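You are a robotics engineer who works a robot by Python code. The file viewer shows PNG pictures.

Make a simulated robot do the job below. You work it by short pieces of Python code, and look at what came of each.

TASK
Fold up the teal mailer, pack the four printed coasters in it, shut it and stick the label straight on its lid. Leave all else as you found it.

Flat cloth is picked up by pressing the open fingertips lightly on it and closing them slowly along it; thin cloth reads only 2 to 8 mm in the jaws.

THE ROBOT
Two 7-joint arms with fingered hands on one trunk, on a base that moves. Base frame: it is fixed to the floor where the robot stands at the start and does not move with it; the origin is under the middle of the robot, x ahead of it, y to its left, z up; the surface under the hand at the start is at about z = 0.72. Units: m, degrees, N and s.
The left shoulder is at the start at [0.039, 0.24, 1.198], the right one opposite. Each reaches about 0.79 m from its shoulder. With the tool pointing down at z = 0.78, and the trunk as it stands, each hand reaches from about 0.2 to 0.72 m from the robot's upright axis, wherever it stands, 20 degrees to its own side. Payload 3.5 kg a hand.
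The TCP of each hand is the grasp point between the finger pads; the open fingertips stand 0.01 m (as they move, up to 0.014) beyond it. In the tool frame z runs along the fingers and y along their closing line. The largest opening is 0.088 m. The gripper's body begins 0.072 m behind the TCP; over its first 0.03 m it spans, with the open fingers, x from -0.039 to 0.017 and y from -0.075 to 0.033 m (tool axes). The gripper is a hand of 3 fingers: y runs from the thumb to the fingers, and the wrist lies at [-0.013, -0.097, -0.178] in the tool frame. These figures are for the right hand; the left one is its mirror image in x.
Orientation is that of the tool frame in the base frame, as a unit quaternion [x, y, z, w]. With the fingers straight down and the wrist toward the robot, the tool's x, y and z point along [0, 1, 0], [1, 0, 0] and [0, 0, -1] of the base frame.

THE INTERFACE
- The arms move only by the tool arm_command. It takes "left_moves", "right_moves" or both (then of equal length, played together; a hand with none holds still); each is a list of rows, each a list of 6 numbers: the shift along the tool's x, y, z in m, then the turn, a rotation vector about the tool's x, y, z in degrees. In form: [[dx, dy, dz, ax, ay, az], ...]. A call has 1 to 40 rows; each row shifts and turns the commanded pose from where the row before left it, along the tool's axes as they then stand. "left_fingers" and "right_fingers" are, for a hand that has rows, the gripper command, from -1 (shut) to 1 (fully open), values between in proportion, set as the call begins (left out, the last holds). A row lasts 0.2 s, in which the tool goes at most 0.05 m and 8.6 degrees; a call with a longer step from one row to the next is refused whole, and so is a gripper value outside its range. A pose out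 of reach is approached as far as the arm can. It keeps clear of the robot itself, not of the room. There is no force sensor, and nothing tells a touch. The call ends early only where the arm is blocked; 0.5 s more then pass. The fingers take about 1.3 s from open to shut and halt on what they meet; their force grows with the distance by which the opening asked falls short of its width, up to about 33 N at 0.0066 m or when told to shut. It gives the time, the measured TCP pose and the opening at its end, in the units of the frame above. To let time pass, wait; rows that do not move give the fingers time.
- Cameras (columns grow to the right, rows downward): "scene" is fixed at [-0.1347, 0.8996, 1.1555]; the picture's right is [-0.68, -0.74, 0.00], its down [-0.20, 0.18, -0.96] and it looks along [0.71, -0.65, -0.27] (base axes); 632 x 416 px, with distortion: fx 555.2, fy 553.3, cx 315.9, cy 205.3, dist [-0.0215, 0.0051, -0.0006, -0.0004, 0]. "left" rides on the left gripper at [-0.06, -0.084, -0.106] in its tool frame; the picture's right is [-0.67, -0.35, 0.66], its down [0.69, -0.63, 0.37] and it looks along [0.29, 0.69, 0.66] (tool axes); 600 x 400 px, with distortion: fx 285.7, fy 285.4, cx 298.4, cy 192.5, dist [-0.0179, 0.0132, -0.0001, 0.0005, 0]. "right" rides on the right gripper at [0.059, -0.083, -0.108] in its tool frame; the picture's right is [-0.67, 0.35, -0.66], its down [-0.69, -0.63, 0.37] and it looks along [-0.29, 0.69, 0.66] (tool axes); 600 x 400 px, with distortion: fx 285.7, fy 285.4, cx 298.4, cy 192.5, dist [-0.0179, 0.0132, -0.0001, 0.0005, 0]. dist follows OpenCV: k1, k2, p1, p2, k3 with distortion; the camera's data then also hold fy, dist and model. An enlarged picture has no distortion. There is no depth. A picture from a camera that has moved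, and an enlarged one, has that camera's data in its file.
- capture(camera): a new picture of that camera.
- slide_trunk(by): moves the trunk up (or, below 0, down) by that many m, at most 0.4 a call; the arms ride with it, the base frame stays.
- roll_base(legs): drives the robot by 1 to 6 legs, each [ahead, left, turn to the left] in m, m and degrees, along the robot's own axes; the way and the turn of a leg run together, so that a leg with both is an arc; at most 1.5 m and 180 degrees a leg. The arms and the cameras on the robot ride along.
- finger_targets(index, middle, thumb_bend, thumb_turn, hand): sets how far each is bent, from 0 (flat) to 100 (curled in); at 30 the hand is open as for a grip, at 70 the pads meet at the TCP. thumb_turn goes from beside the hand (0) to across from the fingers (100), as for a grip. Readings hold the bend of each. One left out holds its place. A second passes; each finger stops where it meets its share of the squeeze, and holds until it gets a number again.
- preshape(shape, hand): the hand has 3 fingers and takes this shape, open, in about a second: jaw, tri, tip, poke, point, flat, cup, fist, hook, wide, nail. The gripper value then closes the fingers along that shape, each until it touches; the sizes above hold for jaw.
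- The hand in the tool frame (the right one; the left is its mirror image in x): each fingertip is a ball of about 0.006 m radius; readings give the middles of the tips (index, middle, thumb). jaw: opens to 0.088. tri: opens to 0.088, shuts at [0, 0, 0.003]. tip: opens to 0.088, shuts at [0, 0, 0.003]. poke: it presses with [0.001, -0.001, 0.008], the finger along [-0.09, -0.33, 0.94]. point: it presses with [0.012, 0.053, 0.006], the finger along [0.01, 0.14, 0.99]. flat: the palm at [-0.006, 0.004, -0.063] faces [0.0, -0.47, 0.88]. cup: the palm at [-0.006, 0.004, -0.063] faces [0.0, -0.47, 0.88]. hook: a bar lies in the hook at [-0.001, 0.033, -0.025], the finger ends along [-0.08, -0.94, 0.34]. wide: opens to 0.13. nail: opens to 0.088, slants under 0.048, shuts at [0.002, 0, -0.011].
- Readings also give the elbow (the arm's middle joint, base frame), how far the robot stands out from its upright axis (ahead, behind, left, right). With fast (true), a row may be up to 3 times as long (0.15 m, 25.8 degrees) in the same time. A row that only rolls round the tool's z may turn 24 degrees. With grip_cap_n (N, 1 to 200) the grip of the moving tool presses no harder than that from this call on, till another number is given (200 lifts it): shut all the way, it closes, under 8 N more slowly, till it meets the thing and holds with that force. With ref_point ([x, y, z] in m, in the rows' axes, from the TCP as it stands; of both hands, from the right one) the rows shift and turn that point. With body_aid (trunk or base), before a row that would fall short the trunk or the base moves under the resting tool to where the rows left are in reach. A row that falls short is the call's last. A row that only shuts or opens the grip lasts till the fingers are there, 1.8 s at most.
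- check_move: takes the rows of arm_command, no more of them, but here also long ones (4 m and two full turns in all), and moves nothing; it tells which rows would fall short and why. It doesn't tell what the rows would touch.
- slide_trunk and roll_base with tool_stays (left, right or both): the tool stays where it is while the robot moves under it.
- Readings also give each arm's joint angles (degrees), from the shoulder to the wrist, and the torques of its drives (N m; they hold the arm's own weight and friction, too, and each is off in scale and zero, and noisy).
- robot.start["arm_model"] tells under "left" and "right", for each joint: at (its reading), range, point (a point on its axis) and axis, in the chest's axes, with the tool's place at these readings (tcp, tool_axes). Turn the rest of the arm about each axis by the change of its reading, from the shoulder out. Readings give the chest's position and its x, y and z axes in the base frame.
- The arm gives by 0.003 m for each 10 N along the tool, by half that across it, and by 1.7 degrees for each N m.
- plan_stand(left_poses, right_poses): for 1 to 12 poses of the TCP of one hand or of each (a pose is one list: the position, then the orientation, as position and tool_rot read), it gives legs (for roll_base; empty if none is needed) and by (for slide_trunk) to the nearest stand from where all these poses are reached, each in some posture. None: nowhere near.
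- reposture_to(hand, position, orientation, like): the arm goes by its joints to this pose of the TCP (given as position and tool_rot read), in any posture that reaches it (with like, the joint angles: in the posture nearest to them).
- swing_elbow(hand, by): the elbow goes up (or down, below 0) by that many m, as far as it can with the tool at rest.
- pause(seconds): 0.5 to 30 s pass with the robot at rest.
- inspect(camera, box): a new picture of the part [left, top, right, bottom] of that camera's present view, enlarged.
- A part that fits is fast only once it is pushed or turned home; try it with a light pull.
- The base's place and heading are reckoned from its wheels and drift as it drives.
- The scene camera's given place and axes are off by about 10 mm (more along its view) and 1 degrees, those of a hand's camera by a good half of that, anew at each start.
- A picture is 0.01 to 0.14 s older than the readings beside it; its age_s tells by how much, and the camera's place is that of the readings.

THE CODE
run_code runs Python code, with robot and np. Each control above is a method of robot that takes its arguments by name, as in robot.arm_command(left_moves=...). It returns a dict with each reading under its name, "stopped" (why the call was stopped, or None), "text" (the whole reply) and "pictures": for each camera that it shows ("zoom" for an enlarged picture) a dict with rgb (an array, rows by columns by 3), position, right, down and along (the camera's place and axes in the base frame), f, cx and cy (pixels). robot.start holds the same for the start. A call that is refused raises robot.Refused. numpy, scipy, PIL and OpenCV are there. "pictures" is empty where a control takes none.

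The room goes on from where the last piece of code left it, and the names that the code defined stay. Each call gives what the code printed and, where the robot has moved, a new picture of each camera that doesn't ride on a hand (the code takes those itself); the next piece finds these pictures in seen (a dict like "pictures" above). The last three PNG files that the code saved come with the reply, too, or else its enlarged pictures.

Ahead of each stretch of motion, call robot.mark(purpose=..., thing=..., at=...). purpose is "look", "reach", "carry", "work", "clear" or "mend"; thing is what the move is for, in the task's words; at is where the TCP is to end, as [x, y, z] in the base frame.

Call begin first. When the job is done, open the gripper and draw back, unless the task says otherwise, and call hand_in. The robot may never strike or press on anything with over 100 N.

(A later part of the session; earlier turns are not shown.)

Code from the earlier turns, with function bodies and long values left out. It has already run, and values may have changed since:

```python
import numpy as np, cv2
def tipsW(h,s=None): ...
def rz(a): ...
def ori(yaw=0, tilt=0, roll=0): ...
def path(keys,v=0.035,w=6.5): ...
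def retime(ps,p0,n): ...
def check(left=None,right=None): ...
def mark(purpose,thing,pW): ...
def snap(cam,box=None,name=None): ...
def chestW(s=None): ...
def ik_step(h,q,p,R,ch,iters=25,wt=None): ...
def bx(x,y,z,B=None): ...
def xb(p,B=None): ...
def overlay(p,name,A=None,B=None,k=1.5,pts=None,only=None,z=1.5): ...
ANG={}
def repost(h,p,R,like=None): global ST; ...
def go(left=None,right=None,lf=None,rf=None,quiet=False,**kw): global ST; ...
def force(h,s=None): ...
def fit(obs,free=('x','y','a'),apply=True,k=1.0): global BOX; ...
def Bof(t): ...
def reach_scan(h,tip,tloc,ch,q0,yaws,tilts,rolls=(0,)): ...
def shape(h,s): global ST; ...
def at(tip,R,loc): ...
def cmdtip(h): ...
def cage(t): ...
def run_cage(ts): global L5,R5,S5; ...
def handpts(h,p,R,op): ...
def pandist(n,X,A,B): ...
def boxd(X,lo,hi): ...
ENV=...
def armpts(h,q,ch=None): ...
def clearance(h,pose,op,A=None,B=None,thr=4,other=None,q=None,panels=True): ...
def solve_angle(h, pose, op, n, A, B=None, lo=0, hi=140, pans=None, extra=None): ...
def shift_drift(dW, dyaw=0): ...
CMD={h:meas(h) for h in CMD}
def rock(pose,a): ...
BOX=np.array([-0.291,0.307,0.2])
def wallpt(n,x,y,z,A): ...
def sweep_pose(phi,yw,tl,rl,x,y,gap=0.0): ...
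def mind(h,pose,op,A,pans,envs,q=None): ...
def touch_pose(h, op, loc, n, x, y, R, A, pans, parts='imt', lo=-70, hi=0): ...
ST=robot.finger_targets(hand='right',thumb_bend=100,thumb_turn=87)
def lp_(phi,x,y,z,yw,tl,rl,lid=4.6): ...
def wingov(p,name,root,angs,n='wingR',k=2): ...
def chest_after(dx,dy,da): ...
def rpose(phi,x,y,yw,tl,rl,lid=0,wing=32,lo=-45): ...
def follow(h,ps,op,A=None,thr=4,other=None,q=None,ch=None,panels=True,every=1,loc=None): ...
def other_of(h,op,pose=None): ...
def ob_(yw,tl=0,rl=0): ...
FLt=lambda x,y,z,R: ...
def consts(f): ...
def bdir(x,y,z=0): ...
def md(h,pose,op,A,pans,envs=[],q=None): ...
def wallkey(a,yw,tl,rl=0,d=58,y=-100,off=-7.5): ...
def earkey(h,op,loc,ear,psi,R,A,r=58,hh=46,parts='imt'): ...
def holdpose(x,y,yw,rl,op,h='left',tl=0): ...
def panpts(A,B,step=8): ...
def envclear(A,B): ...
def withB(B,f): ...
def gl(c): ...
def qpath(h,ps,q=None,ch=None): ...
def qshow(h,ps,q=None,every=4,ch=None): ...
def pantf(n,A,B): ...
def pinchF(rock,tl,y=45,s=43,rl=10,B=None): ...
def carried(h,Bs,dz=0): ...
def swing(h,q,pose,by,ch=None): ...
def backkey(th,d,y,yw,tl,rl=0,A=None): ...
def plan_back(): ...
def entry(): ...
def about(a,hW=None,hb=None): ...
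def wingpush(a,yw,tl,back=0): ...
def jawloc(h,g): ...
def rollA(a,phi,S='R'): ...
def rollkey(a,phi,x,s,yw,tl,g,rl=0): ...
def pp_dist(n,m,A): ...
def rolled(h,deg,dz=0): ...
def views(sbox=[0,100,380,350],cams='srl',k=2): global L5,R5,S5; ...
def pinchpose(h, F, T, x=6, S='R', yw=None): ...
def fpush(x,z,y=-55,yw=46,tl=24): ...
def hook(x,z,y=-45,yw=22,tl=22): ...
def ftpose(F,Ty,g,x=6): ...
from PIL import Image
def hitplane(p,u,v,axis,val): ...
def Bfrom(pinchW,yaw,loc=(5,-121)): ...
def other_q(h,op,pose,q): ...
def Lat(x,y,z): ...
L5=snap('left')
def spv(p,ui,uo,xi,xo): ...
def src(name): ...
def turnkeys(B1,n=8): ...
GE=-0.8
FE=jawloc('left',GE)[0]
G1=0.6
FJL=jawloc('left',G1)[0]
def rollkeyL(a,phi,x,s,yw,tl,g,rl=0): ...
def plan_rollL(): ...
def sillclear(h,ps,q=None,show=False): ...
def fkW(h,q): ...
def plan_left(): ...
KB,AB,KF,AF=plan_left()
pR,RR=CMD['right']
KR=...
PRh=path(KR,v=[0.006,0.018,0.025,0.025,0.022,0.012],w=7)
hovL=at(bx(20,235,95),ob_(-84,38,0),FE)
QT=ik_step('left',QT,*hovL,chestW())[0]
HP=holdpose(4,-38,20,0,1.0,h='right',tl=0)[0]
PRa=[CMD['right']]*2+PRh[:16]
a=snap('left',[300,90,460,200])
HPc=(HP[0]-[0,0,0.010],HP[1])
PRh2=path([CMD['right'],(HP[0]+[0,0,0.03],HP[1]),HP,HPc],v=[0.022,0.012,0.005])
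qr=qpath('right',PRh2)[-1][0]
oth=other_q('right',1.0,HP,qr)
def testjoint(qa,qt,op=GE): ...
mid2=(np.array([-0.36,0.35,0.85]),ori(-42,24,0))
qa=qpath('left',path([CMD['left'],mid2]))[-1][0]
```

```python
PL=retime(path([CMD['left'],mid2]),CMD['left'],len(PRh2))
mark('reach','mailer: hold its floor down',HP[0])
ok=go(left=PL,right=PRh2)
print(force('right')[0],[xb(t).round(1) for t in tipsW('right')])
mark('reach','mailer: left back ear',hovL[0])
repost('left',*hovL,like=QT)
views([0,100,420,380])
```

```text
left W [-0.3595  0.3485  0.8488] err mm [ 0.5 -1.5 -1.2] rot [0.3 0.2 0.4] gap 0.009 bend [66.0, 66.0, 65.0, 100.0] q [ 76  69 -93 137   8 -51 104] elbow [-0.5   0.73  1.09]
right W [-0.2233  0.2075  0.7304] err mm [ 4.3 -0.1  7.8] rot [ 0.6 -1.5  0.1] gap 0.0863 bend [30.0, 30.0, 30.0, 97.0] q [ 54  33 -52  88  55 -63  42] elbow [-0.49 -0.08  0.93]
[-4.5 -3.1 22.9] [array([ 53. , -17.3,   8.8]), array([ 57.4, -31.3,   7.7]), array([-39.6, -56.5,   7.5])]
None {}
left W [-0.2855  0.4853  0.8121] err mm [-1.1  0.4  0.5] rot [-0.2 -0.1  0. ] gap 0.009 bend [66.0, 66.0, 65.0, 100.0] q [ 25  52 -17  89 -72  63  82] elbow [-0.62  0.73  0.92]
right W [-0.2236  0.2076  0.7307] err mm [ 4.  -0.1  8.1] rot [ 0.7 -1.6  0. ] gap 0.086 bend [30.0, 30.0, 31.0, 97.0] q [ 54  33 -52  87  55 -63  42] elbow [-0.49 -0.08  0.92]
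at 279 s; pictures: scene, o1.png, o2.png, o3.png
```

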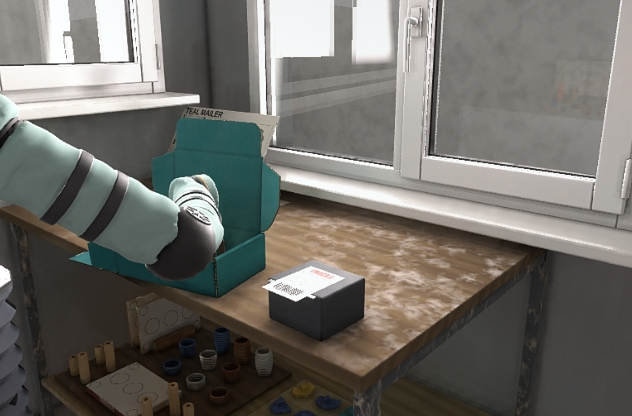

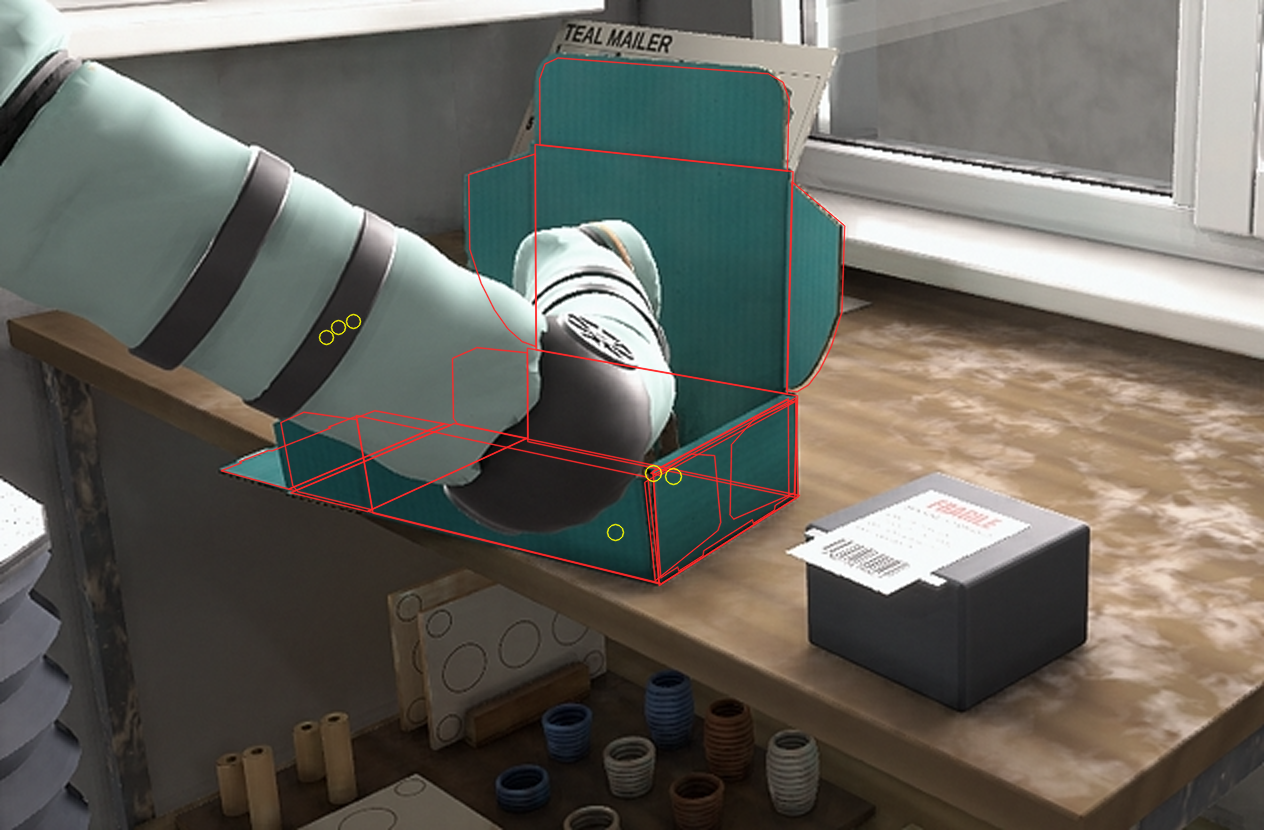

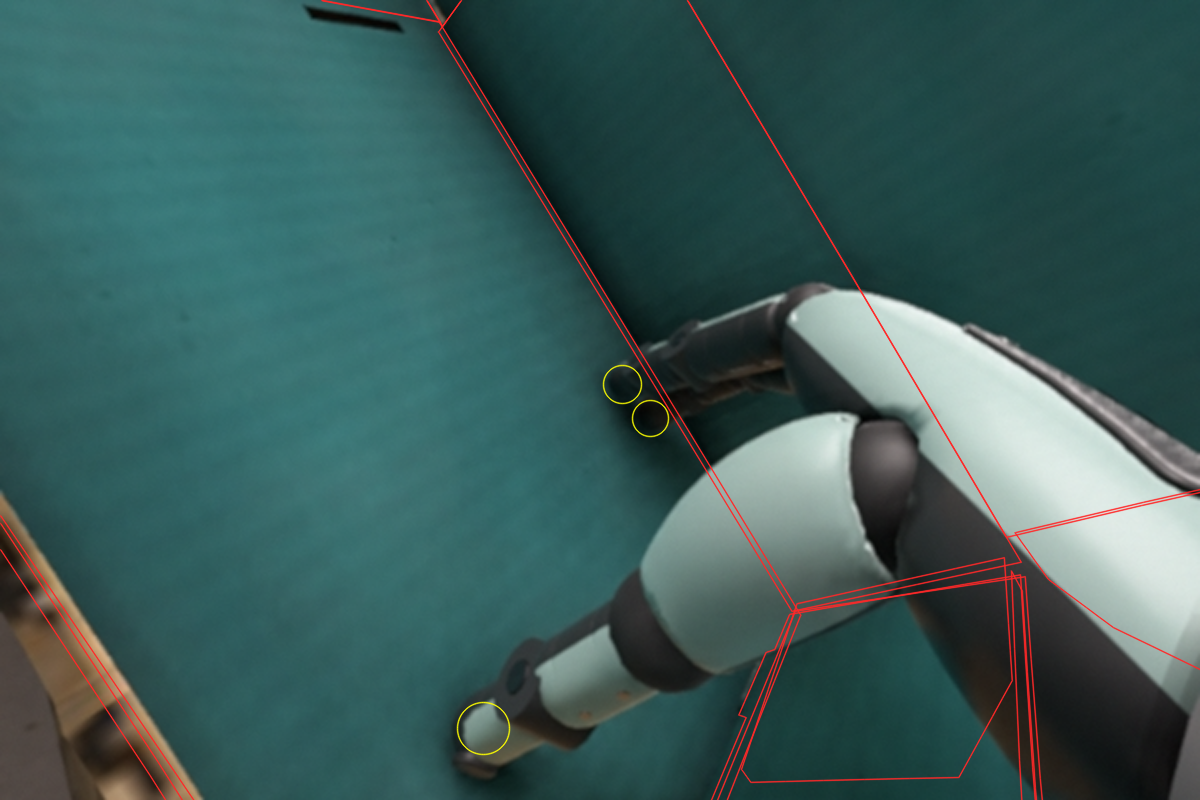

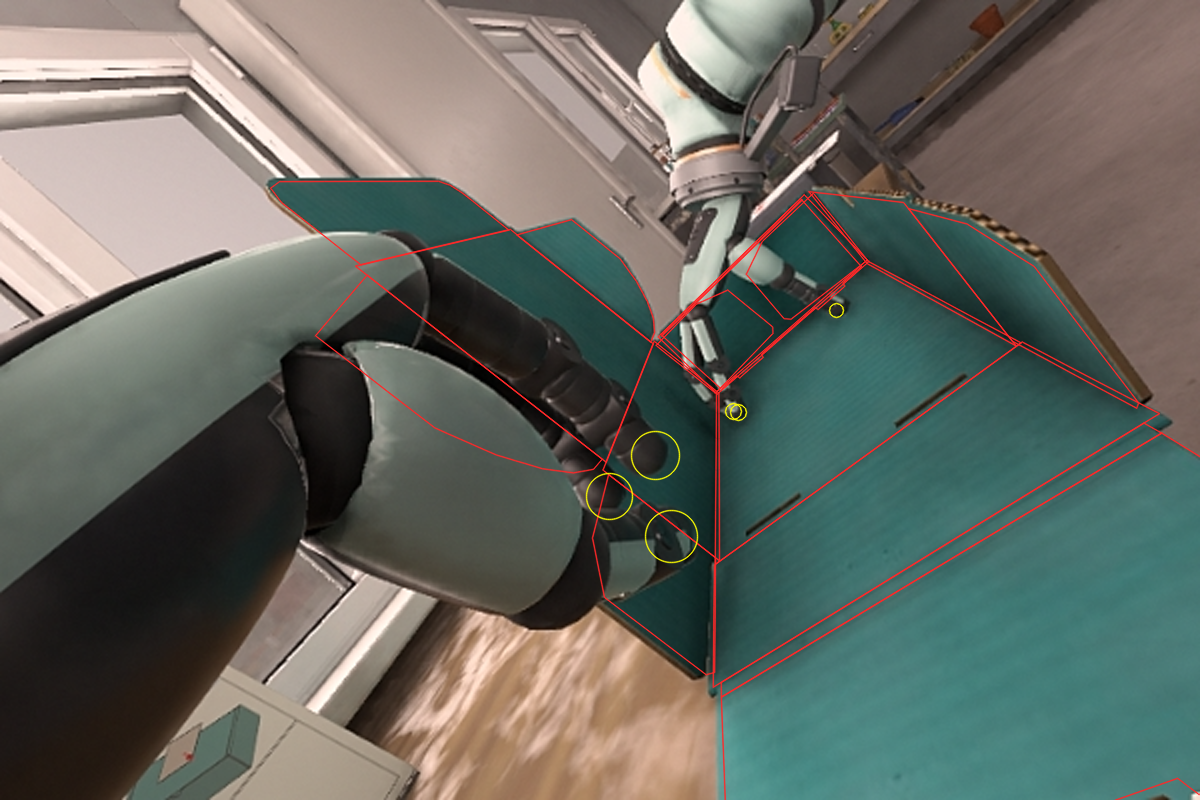

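```python
def Lt(x,y,z,yw,tl,loc=None): return at(bx(x,y,z),ob_(yw,tl,0),FE if loc is None else loc)
K1=[CMD['left'],Lt(85,226,58,-82,36),Lt(116,210,40,-82,35),Lt(116,186,36,-82,35)]
P1=path(K1+KB+[KB[-1]],v=[0.025,0.02,0.016,0.014]+[0.018]*5+[0.02]) if False else path(K1+KB,v=[0.025,0.02,0.016,0.014]+[0.018]*5)+[KB[-1]]
K2=[KB[-1],KB[4],KB[3],Lt(10,140,40,-84,38),Lt(-20,196,44,-82,38),Lt(-75,218,44,-80,38),Lt(-112,206,40,-80,38)]
P2=path(K2,v=0.025)
oth=other_of('right',1.0)
q_=follow('left',path(K1,v=0.012),GE,loc=FE,thr=12,other=oth)
q_=qpath('left',P1)[-1][0]
follow('left',path(K2[2:],v=0.015),GE,A=dict(ANG,earBL=84),q=q_,loc=FE,thr=12,other=oth)
print(sillclear('left',P1+P2)); _=check(left=P1+P2); print(len(P1),len(P2))
```

```text
0 [ 30 235  89] [ 27  51 -18  85 -72  64  81]  
1 [ 40 235  84] [ 28  50 -19  82 -72  64  80]  
2 [ 49 233  78] [ 30  49 -20  79 -72  65  78]  
3 [ 59 232  73] [ 32  48 -20  76 -73  66  77]  
4 [ 68 230  68] [ 33  47 -21  73 -73  66  76]  
5 [ 76 228  63] [ 35  46 -22  70 -73  67  75]  
6 [ 85 226  58] [ 37  45 -23  66 -73  68  73]  
7 [ 94 223  53] [ 39  44 -24  62 -74  69  71]  
8 [104 219  48] [ 42  42 -25  58 -74  71  69]  
9 [112 214  43] [ 44  41 -25  54 -74  72  67]  
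10 [116 210  40] [ 46  40 -26  51 -74  72  66]  
11 [118 204  38] [ 46  39 -26  50 -75  72  66]  
12 [118 196  37] [ 47  38 -26  50 -75  71  66]  
13 [116 186  36] [ 47  37 -26  50 -75  70  67]  
0 [ 20 122  38] [ 34  37 -28  79 -78  55  83]  t0-earBL:4 i8-earBL:-7 m9-earBL:-4
1 [ 15 131  39] [ 32  38 -27  81 -78  54  84]  i0-earBL:-5 m8-earBL:-4
2 [ 10 140  40] [ 30  39 -26  83 -78  53  84]  i0-earBL:5 m8-earBL:5
3 [  5 151  41] [ 28  40 -25  85 -77  53  85]  
4 [  0 164  42] [ 26  42 -24  87 -77  53  84]  
5 [ -5 177  43] [ 24  43 -23  89 -76  53  84]  
6 [-11 188  44] [ 22  44 -22  91 -75  53  84]  
7 [-20 196  44] [ 19  45 -21  93 -75  53  84]  
8 [-32 202  44] [ 17  46 -20  96 -75  51  85]  
9 [-46 208  44] [ 13  47 -19  99 -75  50  85]  
10 [-61 214  44] [ 10  48 -18 103 -75  48  86]  
11 [-75 218  44] [  7  48 -18 105 -75  47  86]  
12 [-87 218  43] [  5  48 -17 108 -75  46  87]  
13 [-100  213   42] [  4  48 -18 110 -76  44  88]  
14 [-112  206   40] [  2  48 -19 112 -78  42  89]  
(88, 0, array([-0.6 ,  0.71,  0.92]), array([  2.,  48., -19., 112., -78.,  42.,  89.]), np.float64(0.0003))
every row is in reach
left fingertips at the last pose, as now bent (base frame): [[0.956, 0.576, 0.759], [0.964, 0.563, 0.76], [0.974, 0.58, 0.748]]
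22 12
at 279 s; pictures: scene
```

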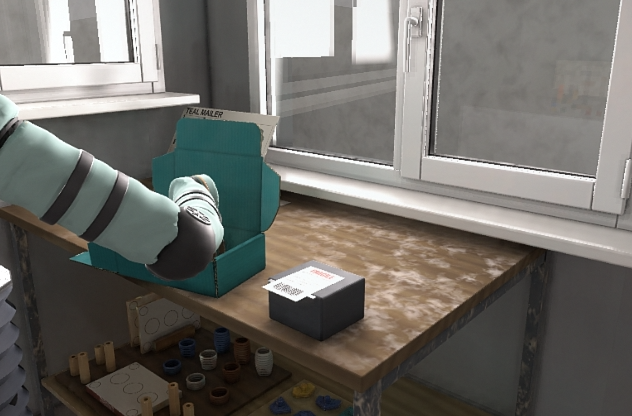

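```python
mark('work','mailer: fold its left back ear in',P1[-1][0])
go(left=P1)
ANG['earBL']=146
print(force('left')[0],[xb(t).round(1) for t in tipsW('left')])
views([0,100,420,380],'rl',k=1.5)
```

```text
left W [-0.2253  0.3383  0.7498] err mm [-0.4  0.3 -0. ] rot [-0.  0.  0.] gap 0.0096 bend [66.0, 66.0, 65.0, 100.0] q [ 43  31 -31  65 -77  60  76] elbow [-0.53  0.62  0.89]
right W [-0.2234  0.2076  0.7307] err mm [ 4.3 -0.   8.1] rot [ 0.7 -1.3 -0. ] gap 0.0775 bend [30.0, 30.0, 38.0, 97.0] q [ 54  33 -52  87  55 -63  42] elbow [-0.49 -0.08  0.93]
[-1.6 -0.7  0.5] [array([33.3, 77.2, 33.2]), array([48.7, 78.1, 32.5]), array([38.4, 95.6, 21. ])]
at 286 s; pictures: scene, o2.png, o3.png
```

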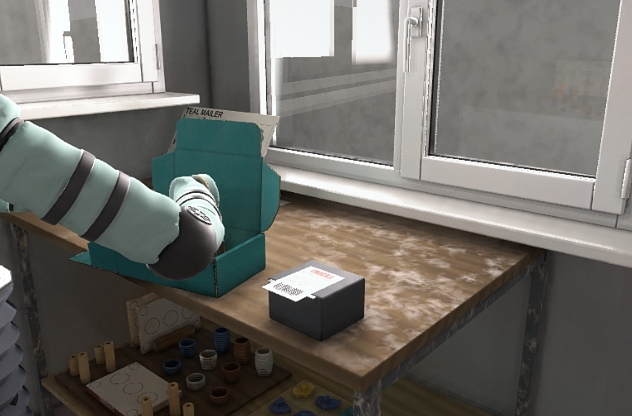

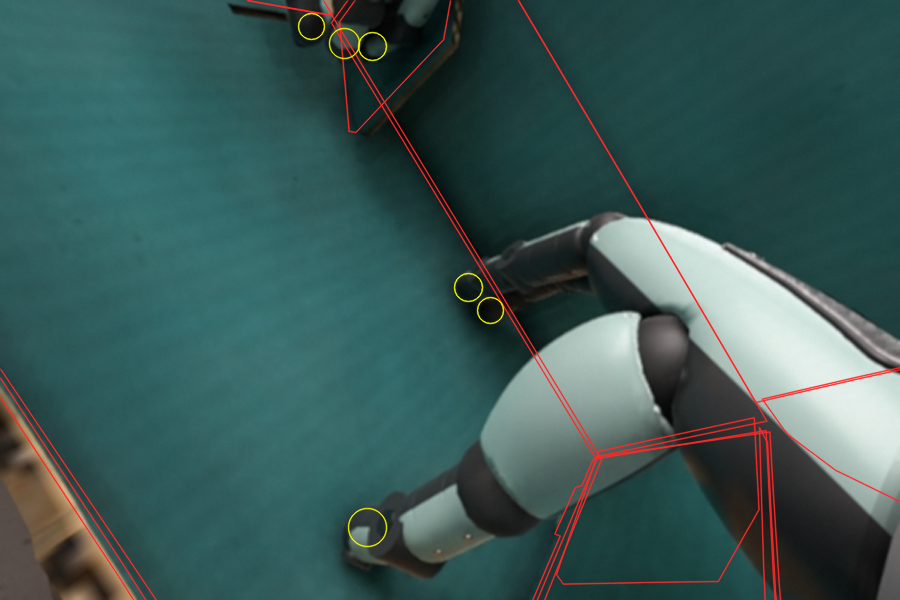

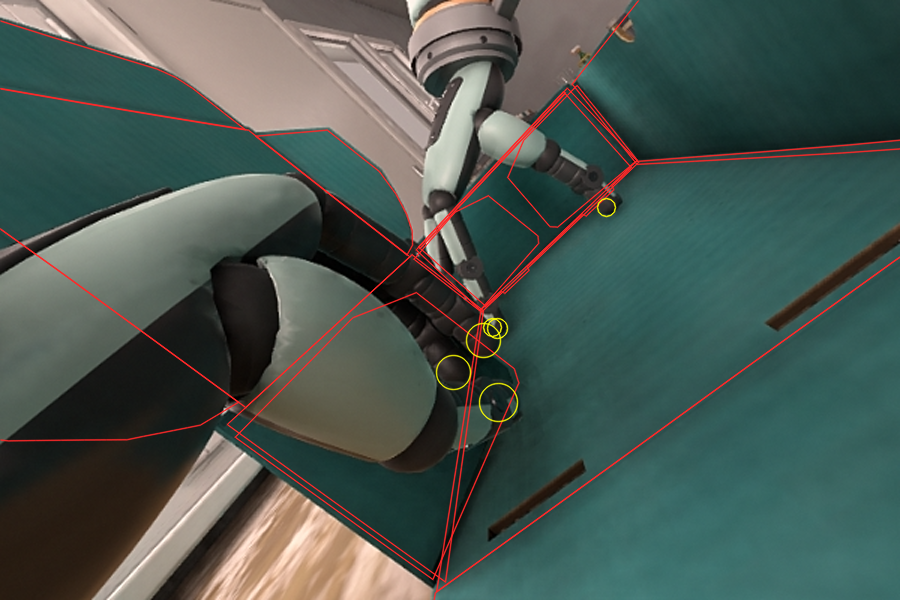

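```python
ANG['earBL']=84
P3=path([K2[-1],Lt(-113,186,36,-80,38)]+KF,v=[0.016,0.014]+[0.018]*5)+[KF[-1]]
_=check(left=P2+P3)
mark('work','mailer: fold its left front ear in',P3[-1][0])
go(left=P2+P3)
ANG['earFL']=147
print(force('left')[0],[xb(t).round(1) for t in tipsW('left')],force('right')[0])
views([0,100,420,380],'srl',k=1.5)
```

```text
every row is in reach
left fingertips at the last pose, as now bent (base frame): [[0.863, 0.462, 0.753], [0.87, 0.45, 0.753], [0.881, 0.466, 0.741]]
left W [-0.303   0.3184  0.7487] err mm [ 0.9  0.6 -0.5] rot [-0.2 -0.  -0.1] gap 0.0109 bend [66.0, 66.0, 65.0, 100.0] q [ 29  36 -33  92 -84  42  96] elbow [-0.59  0.65  0.86]
right W [-0.2233  0.2078  0.7305] err mm [4.3 0.2 7.9] rot [ 0.3 -1.2 -0. ] gap 0.0763 bend [30.0, 30.0, 38.0, 97.0] q [ 54  33 -52  87  55 -64  43] elbow [-0.49 -0.08  0.93]
[-1.5 -0.1  1.8] [array([-45.8,  78.3,  32.6]), array([-31.6,  78.7,  32.4]), array([-42.5,  95.4,  19.9])] [-4.5 -2.7 25. ]
at 295 s; pictures: scene, o1.png, o2.png, o3.png
```

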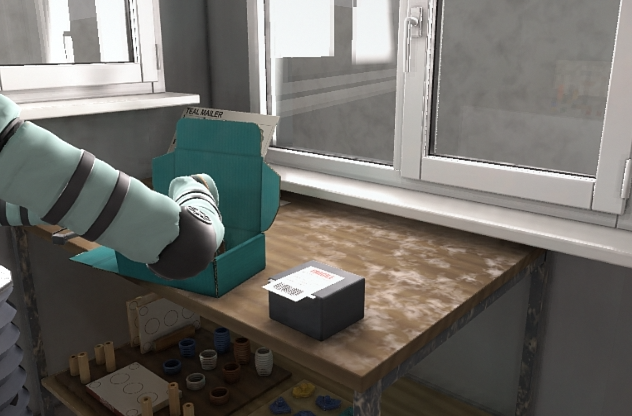

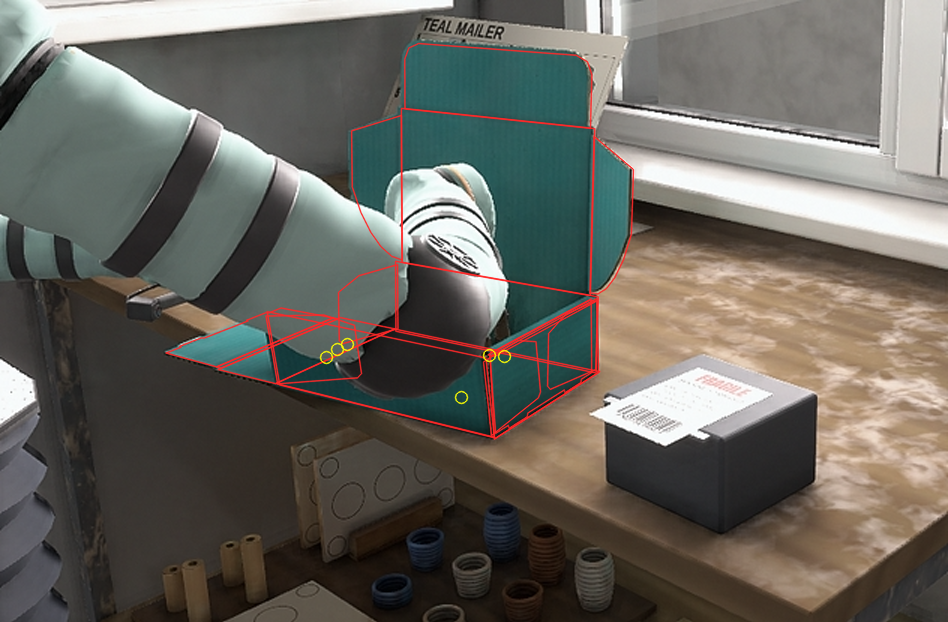

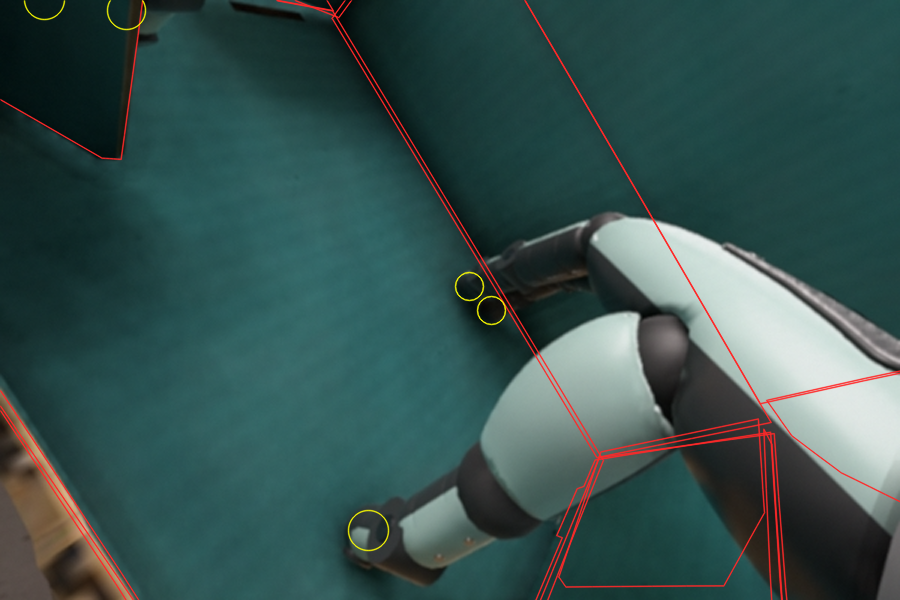

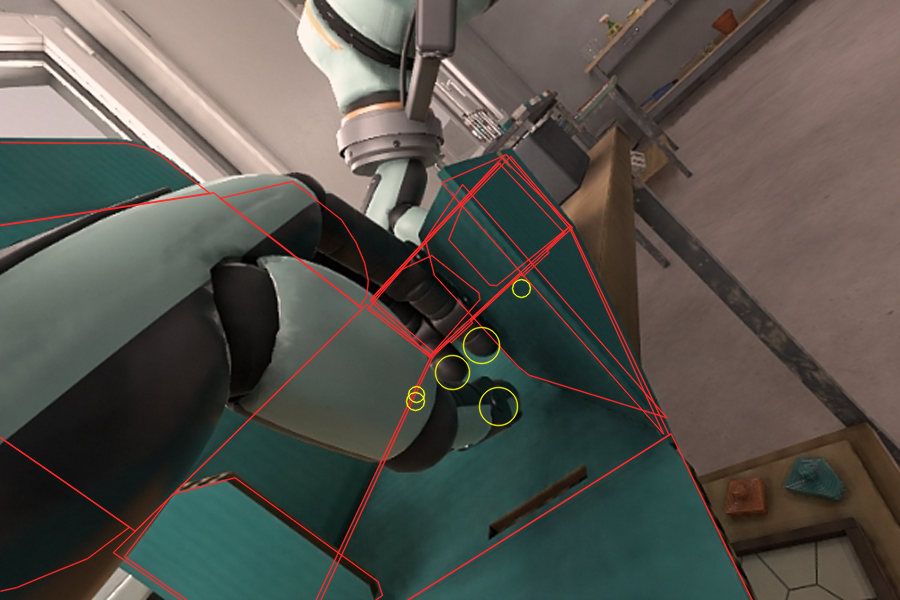

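```python
ANG.update(earFL=84,earBL=84)
TL=[(0,0,-50,60,-80,42),(20,0,-42,58,-82,43),(45,4,-28,52,-85,43),(70,12,-12,45,-88,45),(86,26,-2,41,-90,47),(89,50,0,40,-90,46),(89,78,0,41,-90,38)]
kr=[rollkeyL(*t,G1) for t in TL]
pre=[Lt(-52,291,12,-80,40,FJL),Lt(-53,288,-15,-80,42,FJL)]
K4=[CMD['left'],KF[4],KF[3],Lt(-14,142,42,-82,38),Lt(-22,190,54,-80,38)]
P4=path(K4,v=0.025)
K5=[K4[-1],Lt(-42,250,56,-80,39,FJL)]+pre+[kr[0][0]]
P5=path(K5,v=[0.028,0.024,0.018,0.016])
P6=path([k[0] for k in kr[:5]],v=0.02)
oth=other_of('right',0.8)
q_=qpath('left',P4)[-1][0]
q_=follow('left',P5,G1,q=q_,loc=FJL,thr=14,other=oth)
follow('left',[k[0] for k in kr],G1,A=[k[1] for k in kr],q=q_,loc=FJL,thr=14,other=oth)
print(sillclear('left',P4+P5+P6)); _=check(left=P4+P5+P6)
for k in kr: print(k[1]['sideL'],round(1000*min(pandist(n,panpts(k[1],BOX)[m],k[1],BOX).min() for n in ('wingL','lid') for m in ('inL','spL','sideL')),1),end='; ')
```

```text
0 [-25 191  72] [ 15  48 -19  98 -73  50  85]  t0-inL:13
1 [-32 213  68] [ 12  49 -16  98 -71  53  81]  t0-inL:9
2 [-37 232  63] [  9  50 -14  97 -69  56  77]  
3 [-42 250  56] [  7  50 -13  95 -68  59  73]  
4 [-46 268  45] [  6  50 -12  92 -66  62  68]  
5 [-50 284  28] [  5  49 -11  88 -65  65  62]  
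6 [-52 291  12] [  5  48 -12  84 -65  68  57]  i0-inL:11 m0-inL:11
7 [-52 290  -3] [  6  46 -13  80 -65  70  53]  i0-inL:8 m0-inL:8
8 [-53 288 -15] [  7  44 -14  77 -65  72  50]  i0-inL:13 m3-inL:11
9 [-53 283 -24] [  8  43 -14  75 -65  72  49]  m5-inL:10
10 [-52 274 -32] [  9  42 -15  74 -66  72  48]  m9-inL:6
11 [-50 263 -36] [ 10  40 -16  73 -66  70  49]  i11-inL:14 m11-inL:-1
0 [-50 263 -37] [ 10  40 -16  73 -66  70  49]  i11-inL:14 m11-inL:-1
1 [-42 260  27] [  9  46 -14  84 -65  68  59]  i8-inL:9 m8-inL:-1
2 [-28 222  89] [ 15  49 -15  93 -67  64  72]  i0-inL:4 m7-inL:-1
3 [-12 163 120] [ 24  46 -19  92 -69  61  79]  i0-inL:-0 m0-inL:-1
4 [ -2 119 122] [ 30  40 -23  86 -70  61  78]  i0-inL:1 m0-inL:-0
5 [  0  96 112] [ 32  38 -25  84 -72  59  79]  i0-inL:-0 m0-inL:-1
6 [ 0 82 96] [ 36  40 -31  86 -78  54  89]  t0-earFL:13 i0-inL:-0 m0-inL:-1
(81, 11, array([-0.71,  0.73,  0.9 ]), array([ 30.,  40., -23.,  86., -70.,  61.,  78.]), np.float64(0.0002))
every row is in reach
left fingertips at the last pose, as now bent (base frame): [[0.934, 0.449, 0.819], [0.94, 0.436, 0.82], [0.952, 0.451, 0.805]]
0 73.9; 20 72.1; 45 49.4; 70 12.0; 86 7.6; 89 6.7; 89 6.7;
at 297 s; pictures: scene
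```

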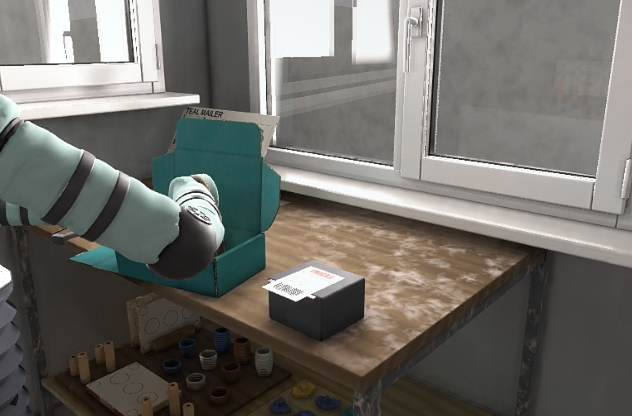

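```python
mark('reach','mailer: left side flap',kr[0][0][0])
go(left=P4,quiet=True)
La=snap('left'); overlay(La,'z1.png',k=1.5)
go(left=P5,lf=G1,quiet=True)
mark('work','mailer: fold its left side wall up',P6[-1][0])
go(left=P6)
ANG.update(sideL=84,spL=15,inL=15,earFL=86,earBL=86)
print(force('left')[0],[xb(t).round(1) for t in tipsW('left')],force('right')[0])
views([20,120,280,320],'sl',k=2)
```

```text
left W [-0.2825  0.3872  0.8155] err mm [-1.3  0.3  1.2] rot [-0.1  0.   0.1] gap 0.0695 bend [39.0, 39.0, 38.0, 98.0] q [ 30  40 -22  88 -71  61  79] elbow [-0.59  0.68  0.88]
right W [-0.2235  0.2074  0.7308] err mm [ 4.1 -0.3  8.2] rot [ 0.4 -1.6  0. ] gap 0.0758 bend [30.0, 30.0, 38.0, 97.0] q [ 54  33 -52  88  55 -64  43] elbow [-0.49 -0.08  0.93]
[-1.5 -1.4 -0.4] [array([ -9.7, 119.2, 123.2]), array([  4.5, 119.4, 121. ]), array([ -6.2, 175.9,  62.4])] [-4.  -2.5 24.5]
at 307 s; pictures: scene, z1.png, o1.png, o3.png
```

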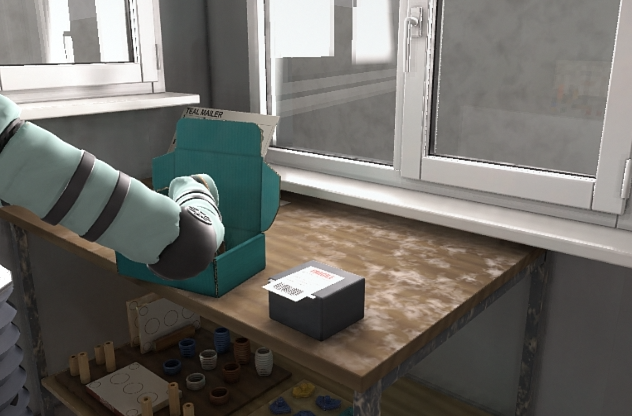

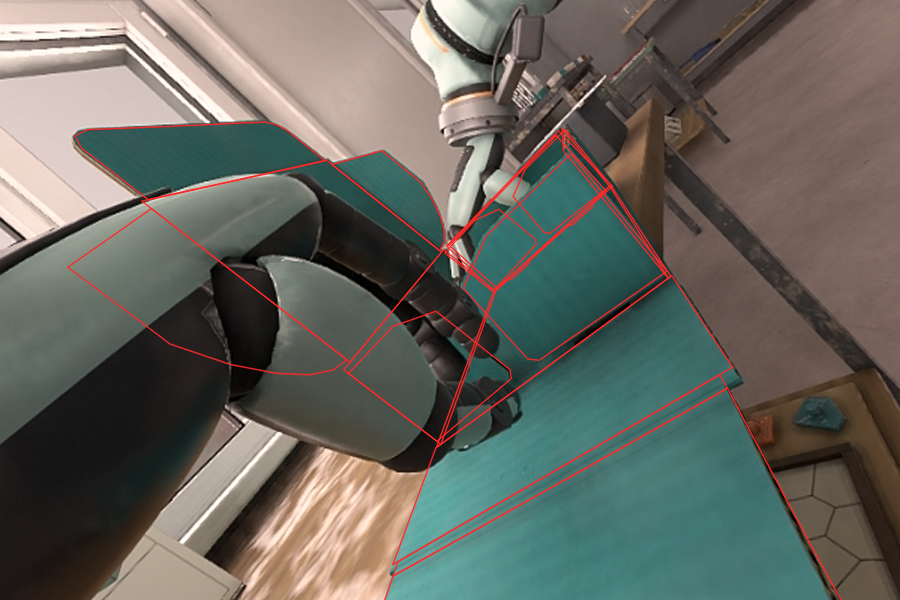

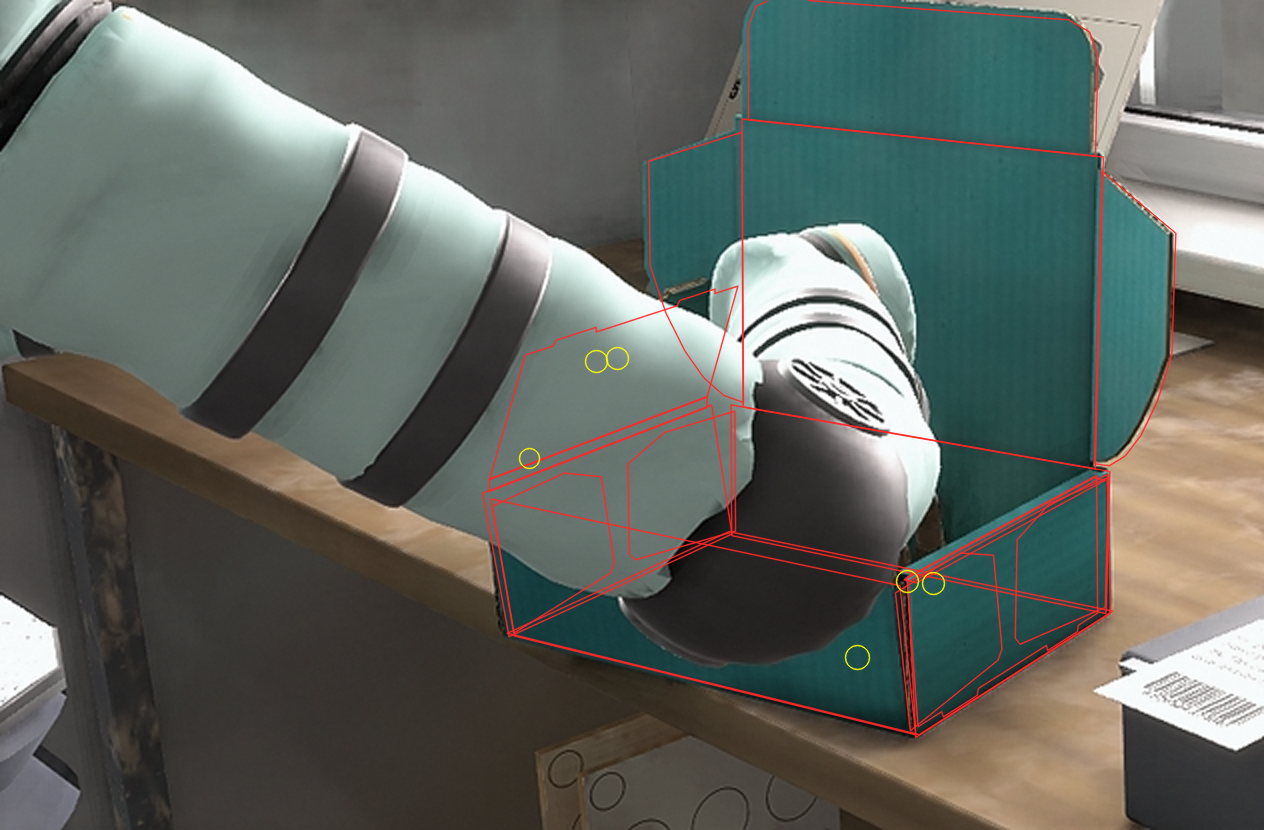

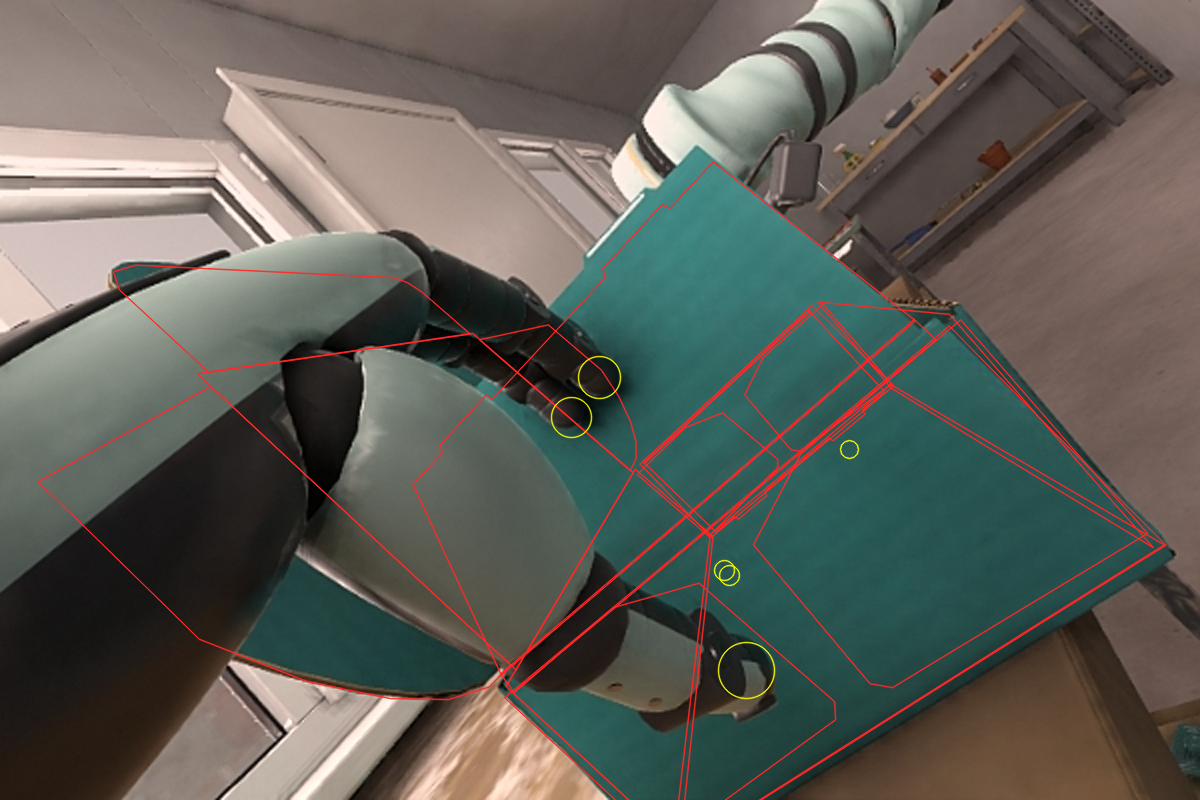

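```python
a=snap('left',[280,80,350,145]); Image.fromarray(a['rgb']).save('z1.png')
ANG['spL']=5
fit([(L5,'inL',(-73.5,274,-1.5),(697,147)),(L5,'sideL',(-80,196,-1.5),(930,322)),(L5,'sideL',(80,196,-1.5),(502,688)),(L5,'sideL',(-80,123,-1.5),(1172,550))],free=('sideL','inL'),k=2)
b=snap('left',[420,130,500,190]); Image.fromarray(b['rgb']).save('z2.png')
overlay(L5,'o3.png',k=2)
```

```text
{'sideL': 89.9, 'inL': 11.2} res mm [[0.9, -0.5], [3.1, 0.5], [2.6, -0.4], [1.3, 0.2]]
at 310 s; pictures: z1.png, z2.png, o3.png
```

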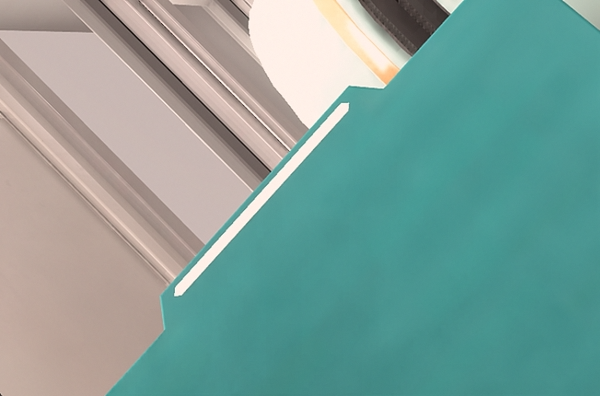

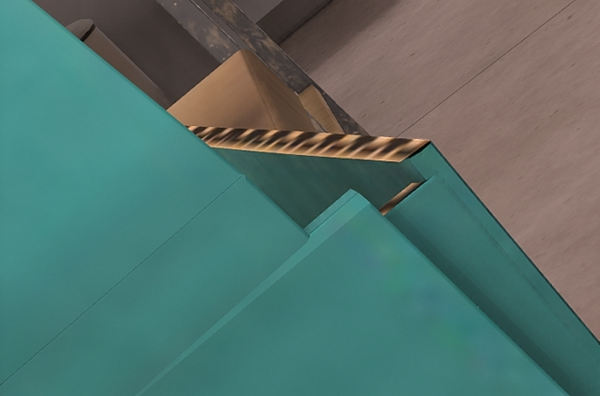

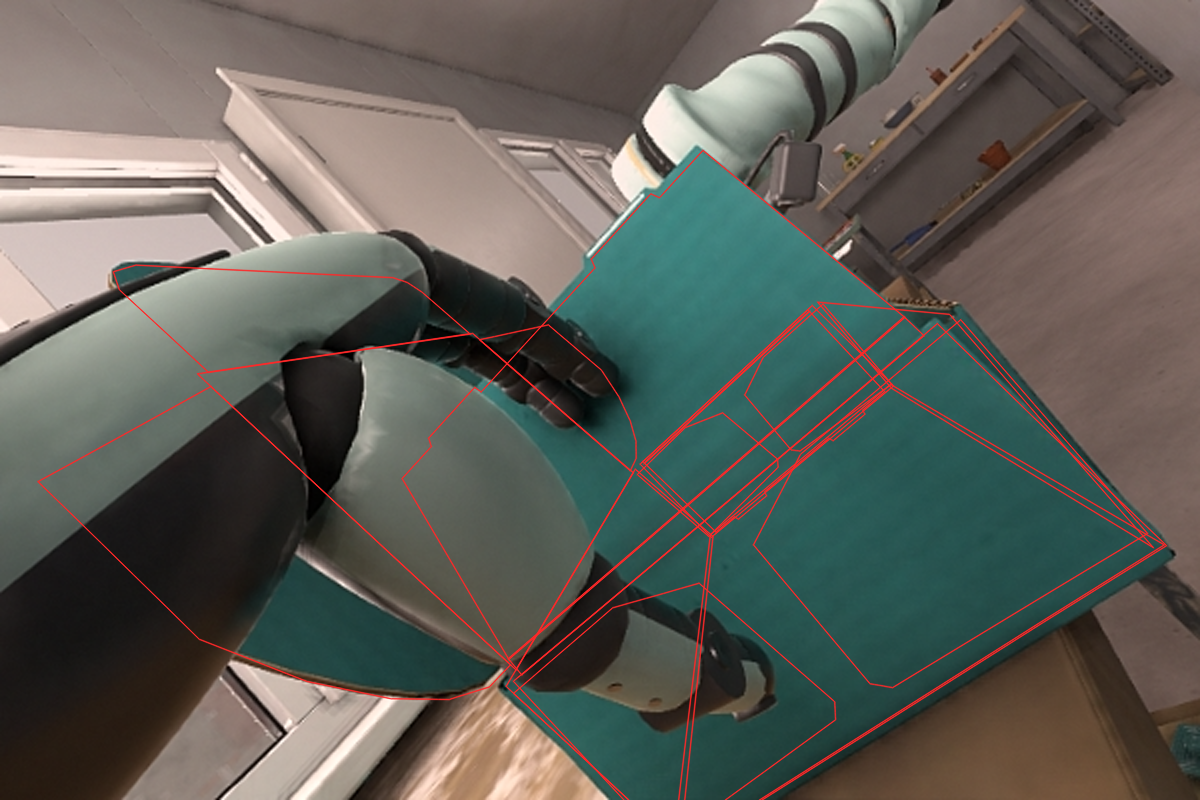

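```python
k5=rollkeyL(90,48,0,41,-90,46,G1); k6=rollkeyL(90,76,0,42,-90,38,G1)
P=path([CMD['left'],k5[0],k6[0]],v=0.012)
mark('work','mailer: roll its left inner wall in',P[-1][0])
go(left=P)
ANG.update(sideL=91,spL=35,inL=38,earFL=90,earBL=90)
print(force('left')[0],[xb(t).round(1) for t in tipsW('left')],force('right')[0])
views([20,120,280,320],'rl',k=2)
```

```text
left W [-0.2701  0.3541  0.795 ] err mm [0.5 0.8 0.9] rot [-0.1 -0.3  0.1] gap 0.0709 bend [38.0, 37.0, 38.0, 98.0] q [ 36  40 -30  88 -79  54  91] elbow [-0.56  0.67  0.9 ]
right W [-0.2234  0.2076  0.7308] err mm [ 4.3 -0.   8.2] rot [ 0.3 -1.2 -0. ] gap 0.077 bend [30.0, 30.0, 38.0, 97.0] q [ 54  33 -52  88  55 -64  43] elbow [-0.49 -0.08  0.93]
[-1.8  0.3  2.8] [array([-5.9, 80. , 97.7]), array([ 8.2, 78.7, 98.3]), array([ -2.2, 145.5,  46.4])] [-2.8 -1.4 23.4]
at 312 s; pictures: scene, o2.png, o3.png
```

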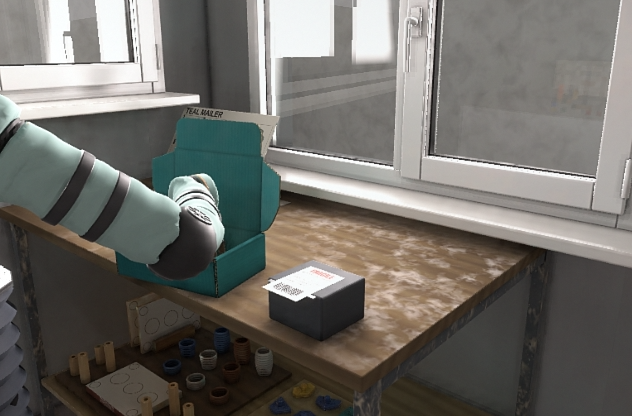

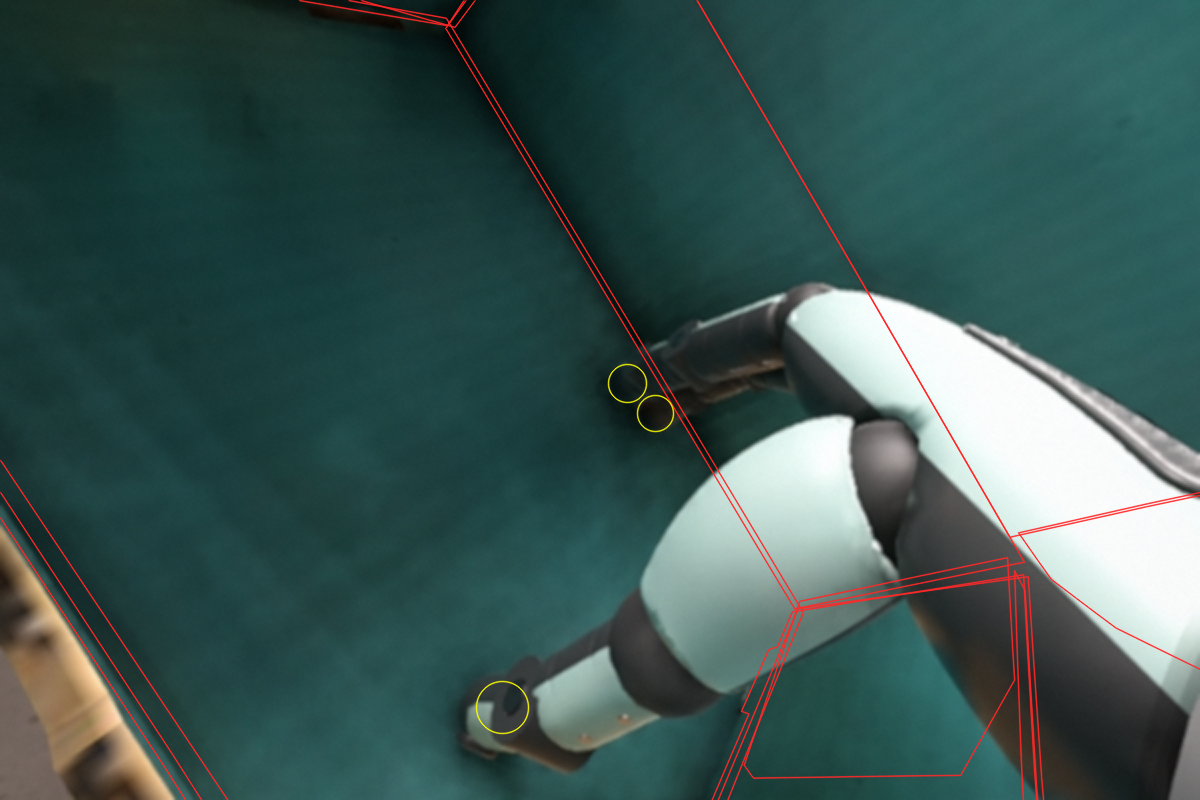

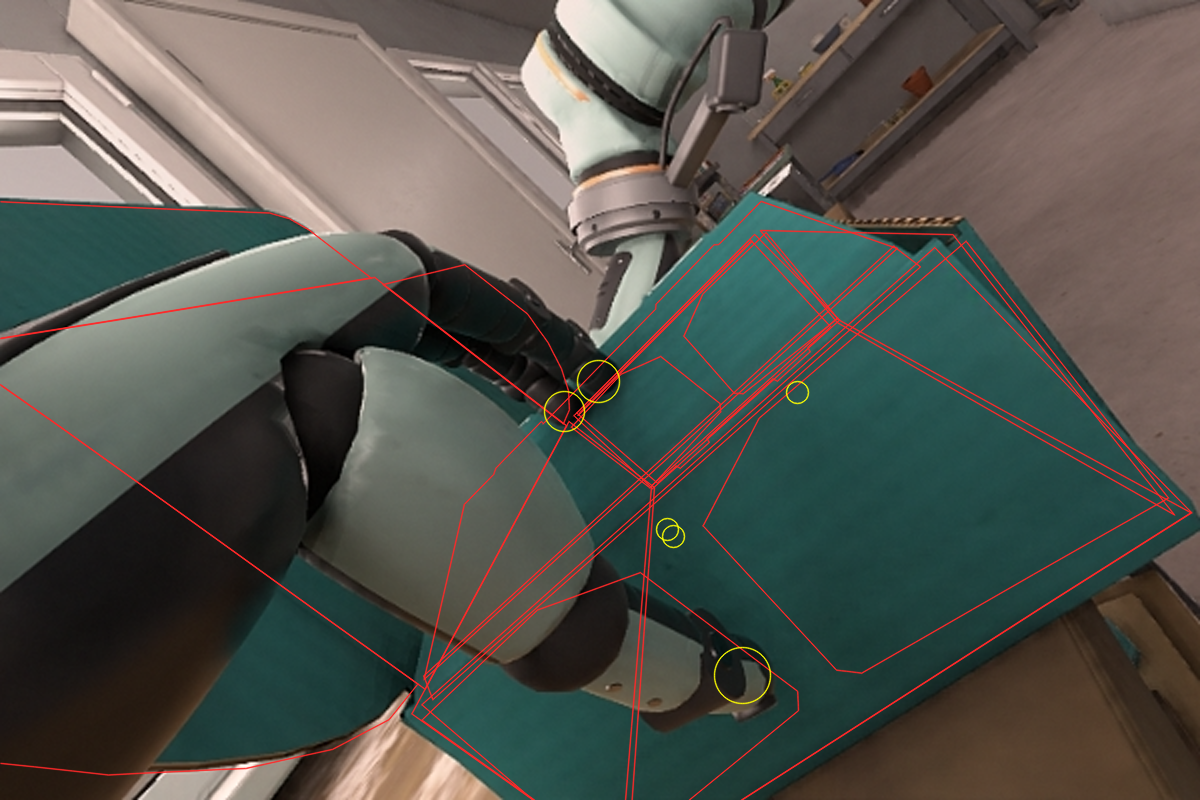

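```python
def ftposeL(F,Ty,g,x=0):
    f,t=jawloc('left',g); sep=(f[1]-t[1])*1000
    tl=np.degrees(np.arccos(np.clip((Ty-F[0])/sep,-1,1)))
    return at(bx(x,F[0],F[1]),ob_(-90,tl,0),f)
g1=0.11; g2=-0.14
f1=jawloc('left',g1)[0]
pm1=at(bx(0,83,91),ob_(-90,36,0),f1)
p1=ftposeL((82,79),133,g1)
Pa=retime([pm1],CMD['left'],2)+retime([p1],pm1,2)
K=[p1,ftposeL((83,68),131.5,g2),ftposeL((84,56),131,g2)]
Pb=path(K,v=0.007,w=5)
for p,g,ph in [(pm1,g1,85),(p1,g1,100),(K[1],g2,118),(K[2],g2,134)]:
    print(clearance('left',p,g,A=rollA(90,ph,'L'),thr=7,other=oth),np.round(xb(p[0])),np.round(xb(p[0]+p[1].apply(jawloc('left',g)[1]))))
print(np.round(xb(CMD['left'][0])))
mark('work','mailer: roll its left inner wall in',K[-1][0])
go(left=Pa,lf=g1,quiet=True)
print(force('left')[0],[xb(t).round(1) for t in tipsW('left')],force('right')[0])
ANG.update(sideL=91,spL=48,inL=50)
views([20,120,280,320],'l',k=2)
b=snap('left',[400,90,520,190]); Image.fromarray(b['rgb']).save('z2.png')
```

```text
t0-sideL:2 i0-inL:1 m0-inL:1 [ -2. 109.  75.] [ -2. 133.  56.]
t0-sideL:3 i0-inL:-1 m0-inL:-1 [ -2. 109.  65.] [ -2. 133.  46.]
t0-earFL:6 t0-sideL:1 i0-inL:-0 m0-inL:-0 [ -2. 108.  64.] [ -2. 132.  56.]
t0-earFL:5 t0-sideL:1 i0-inL:0 m0-inL:0 [ -2. 108.  50.] [ -2. 131.  39.]
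[ -2. 114.  74.]
[-3.7  4.1  2.3] [array([-5.4, 86.8, 76. ]), array([ 8.8, 86.6, 78.2]), array([ -1. , 129.1,  50. ])] [-2.7 -2.9 23.4]
at 314 s; pictures: scene, o3.png, z2.png
```

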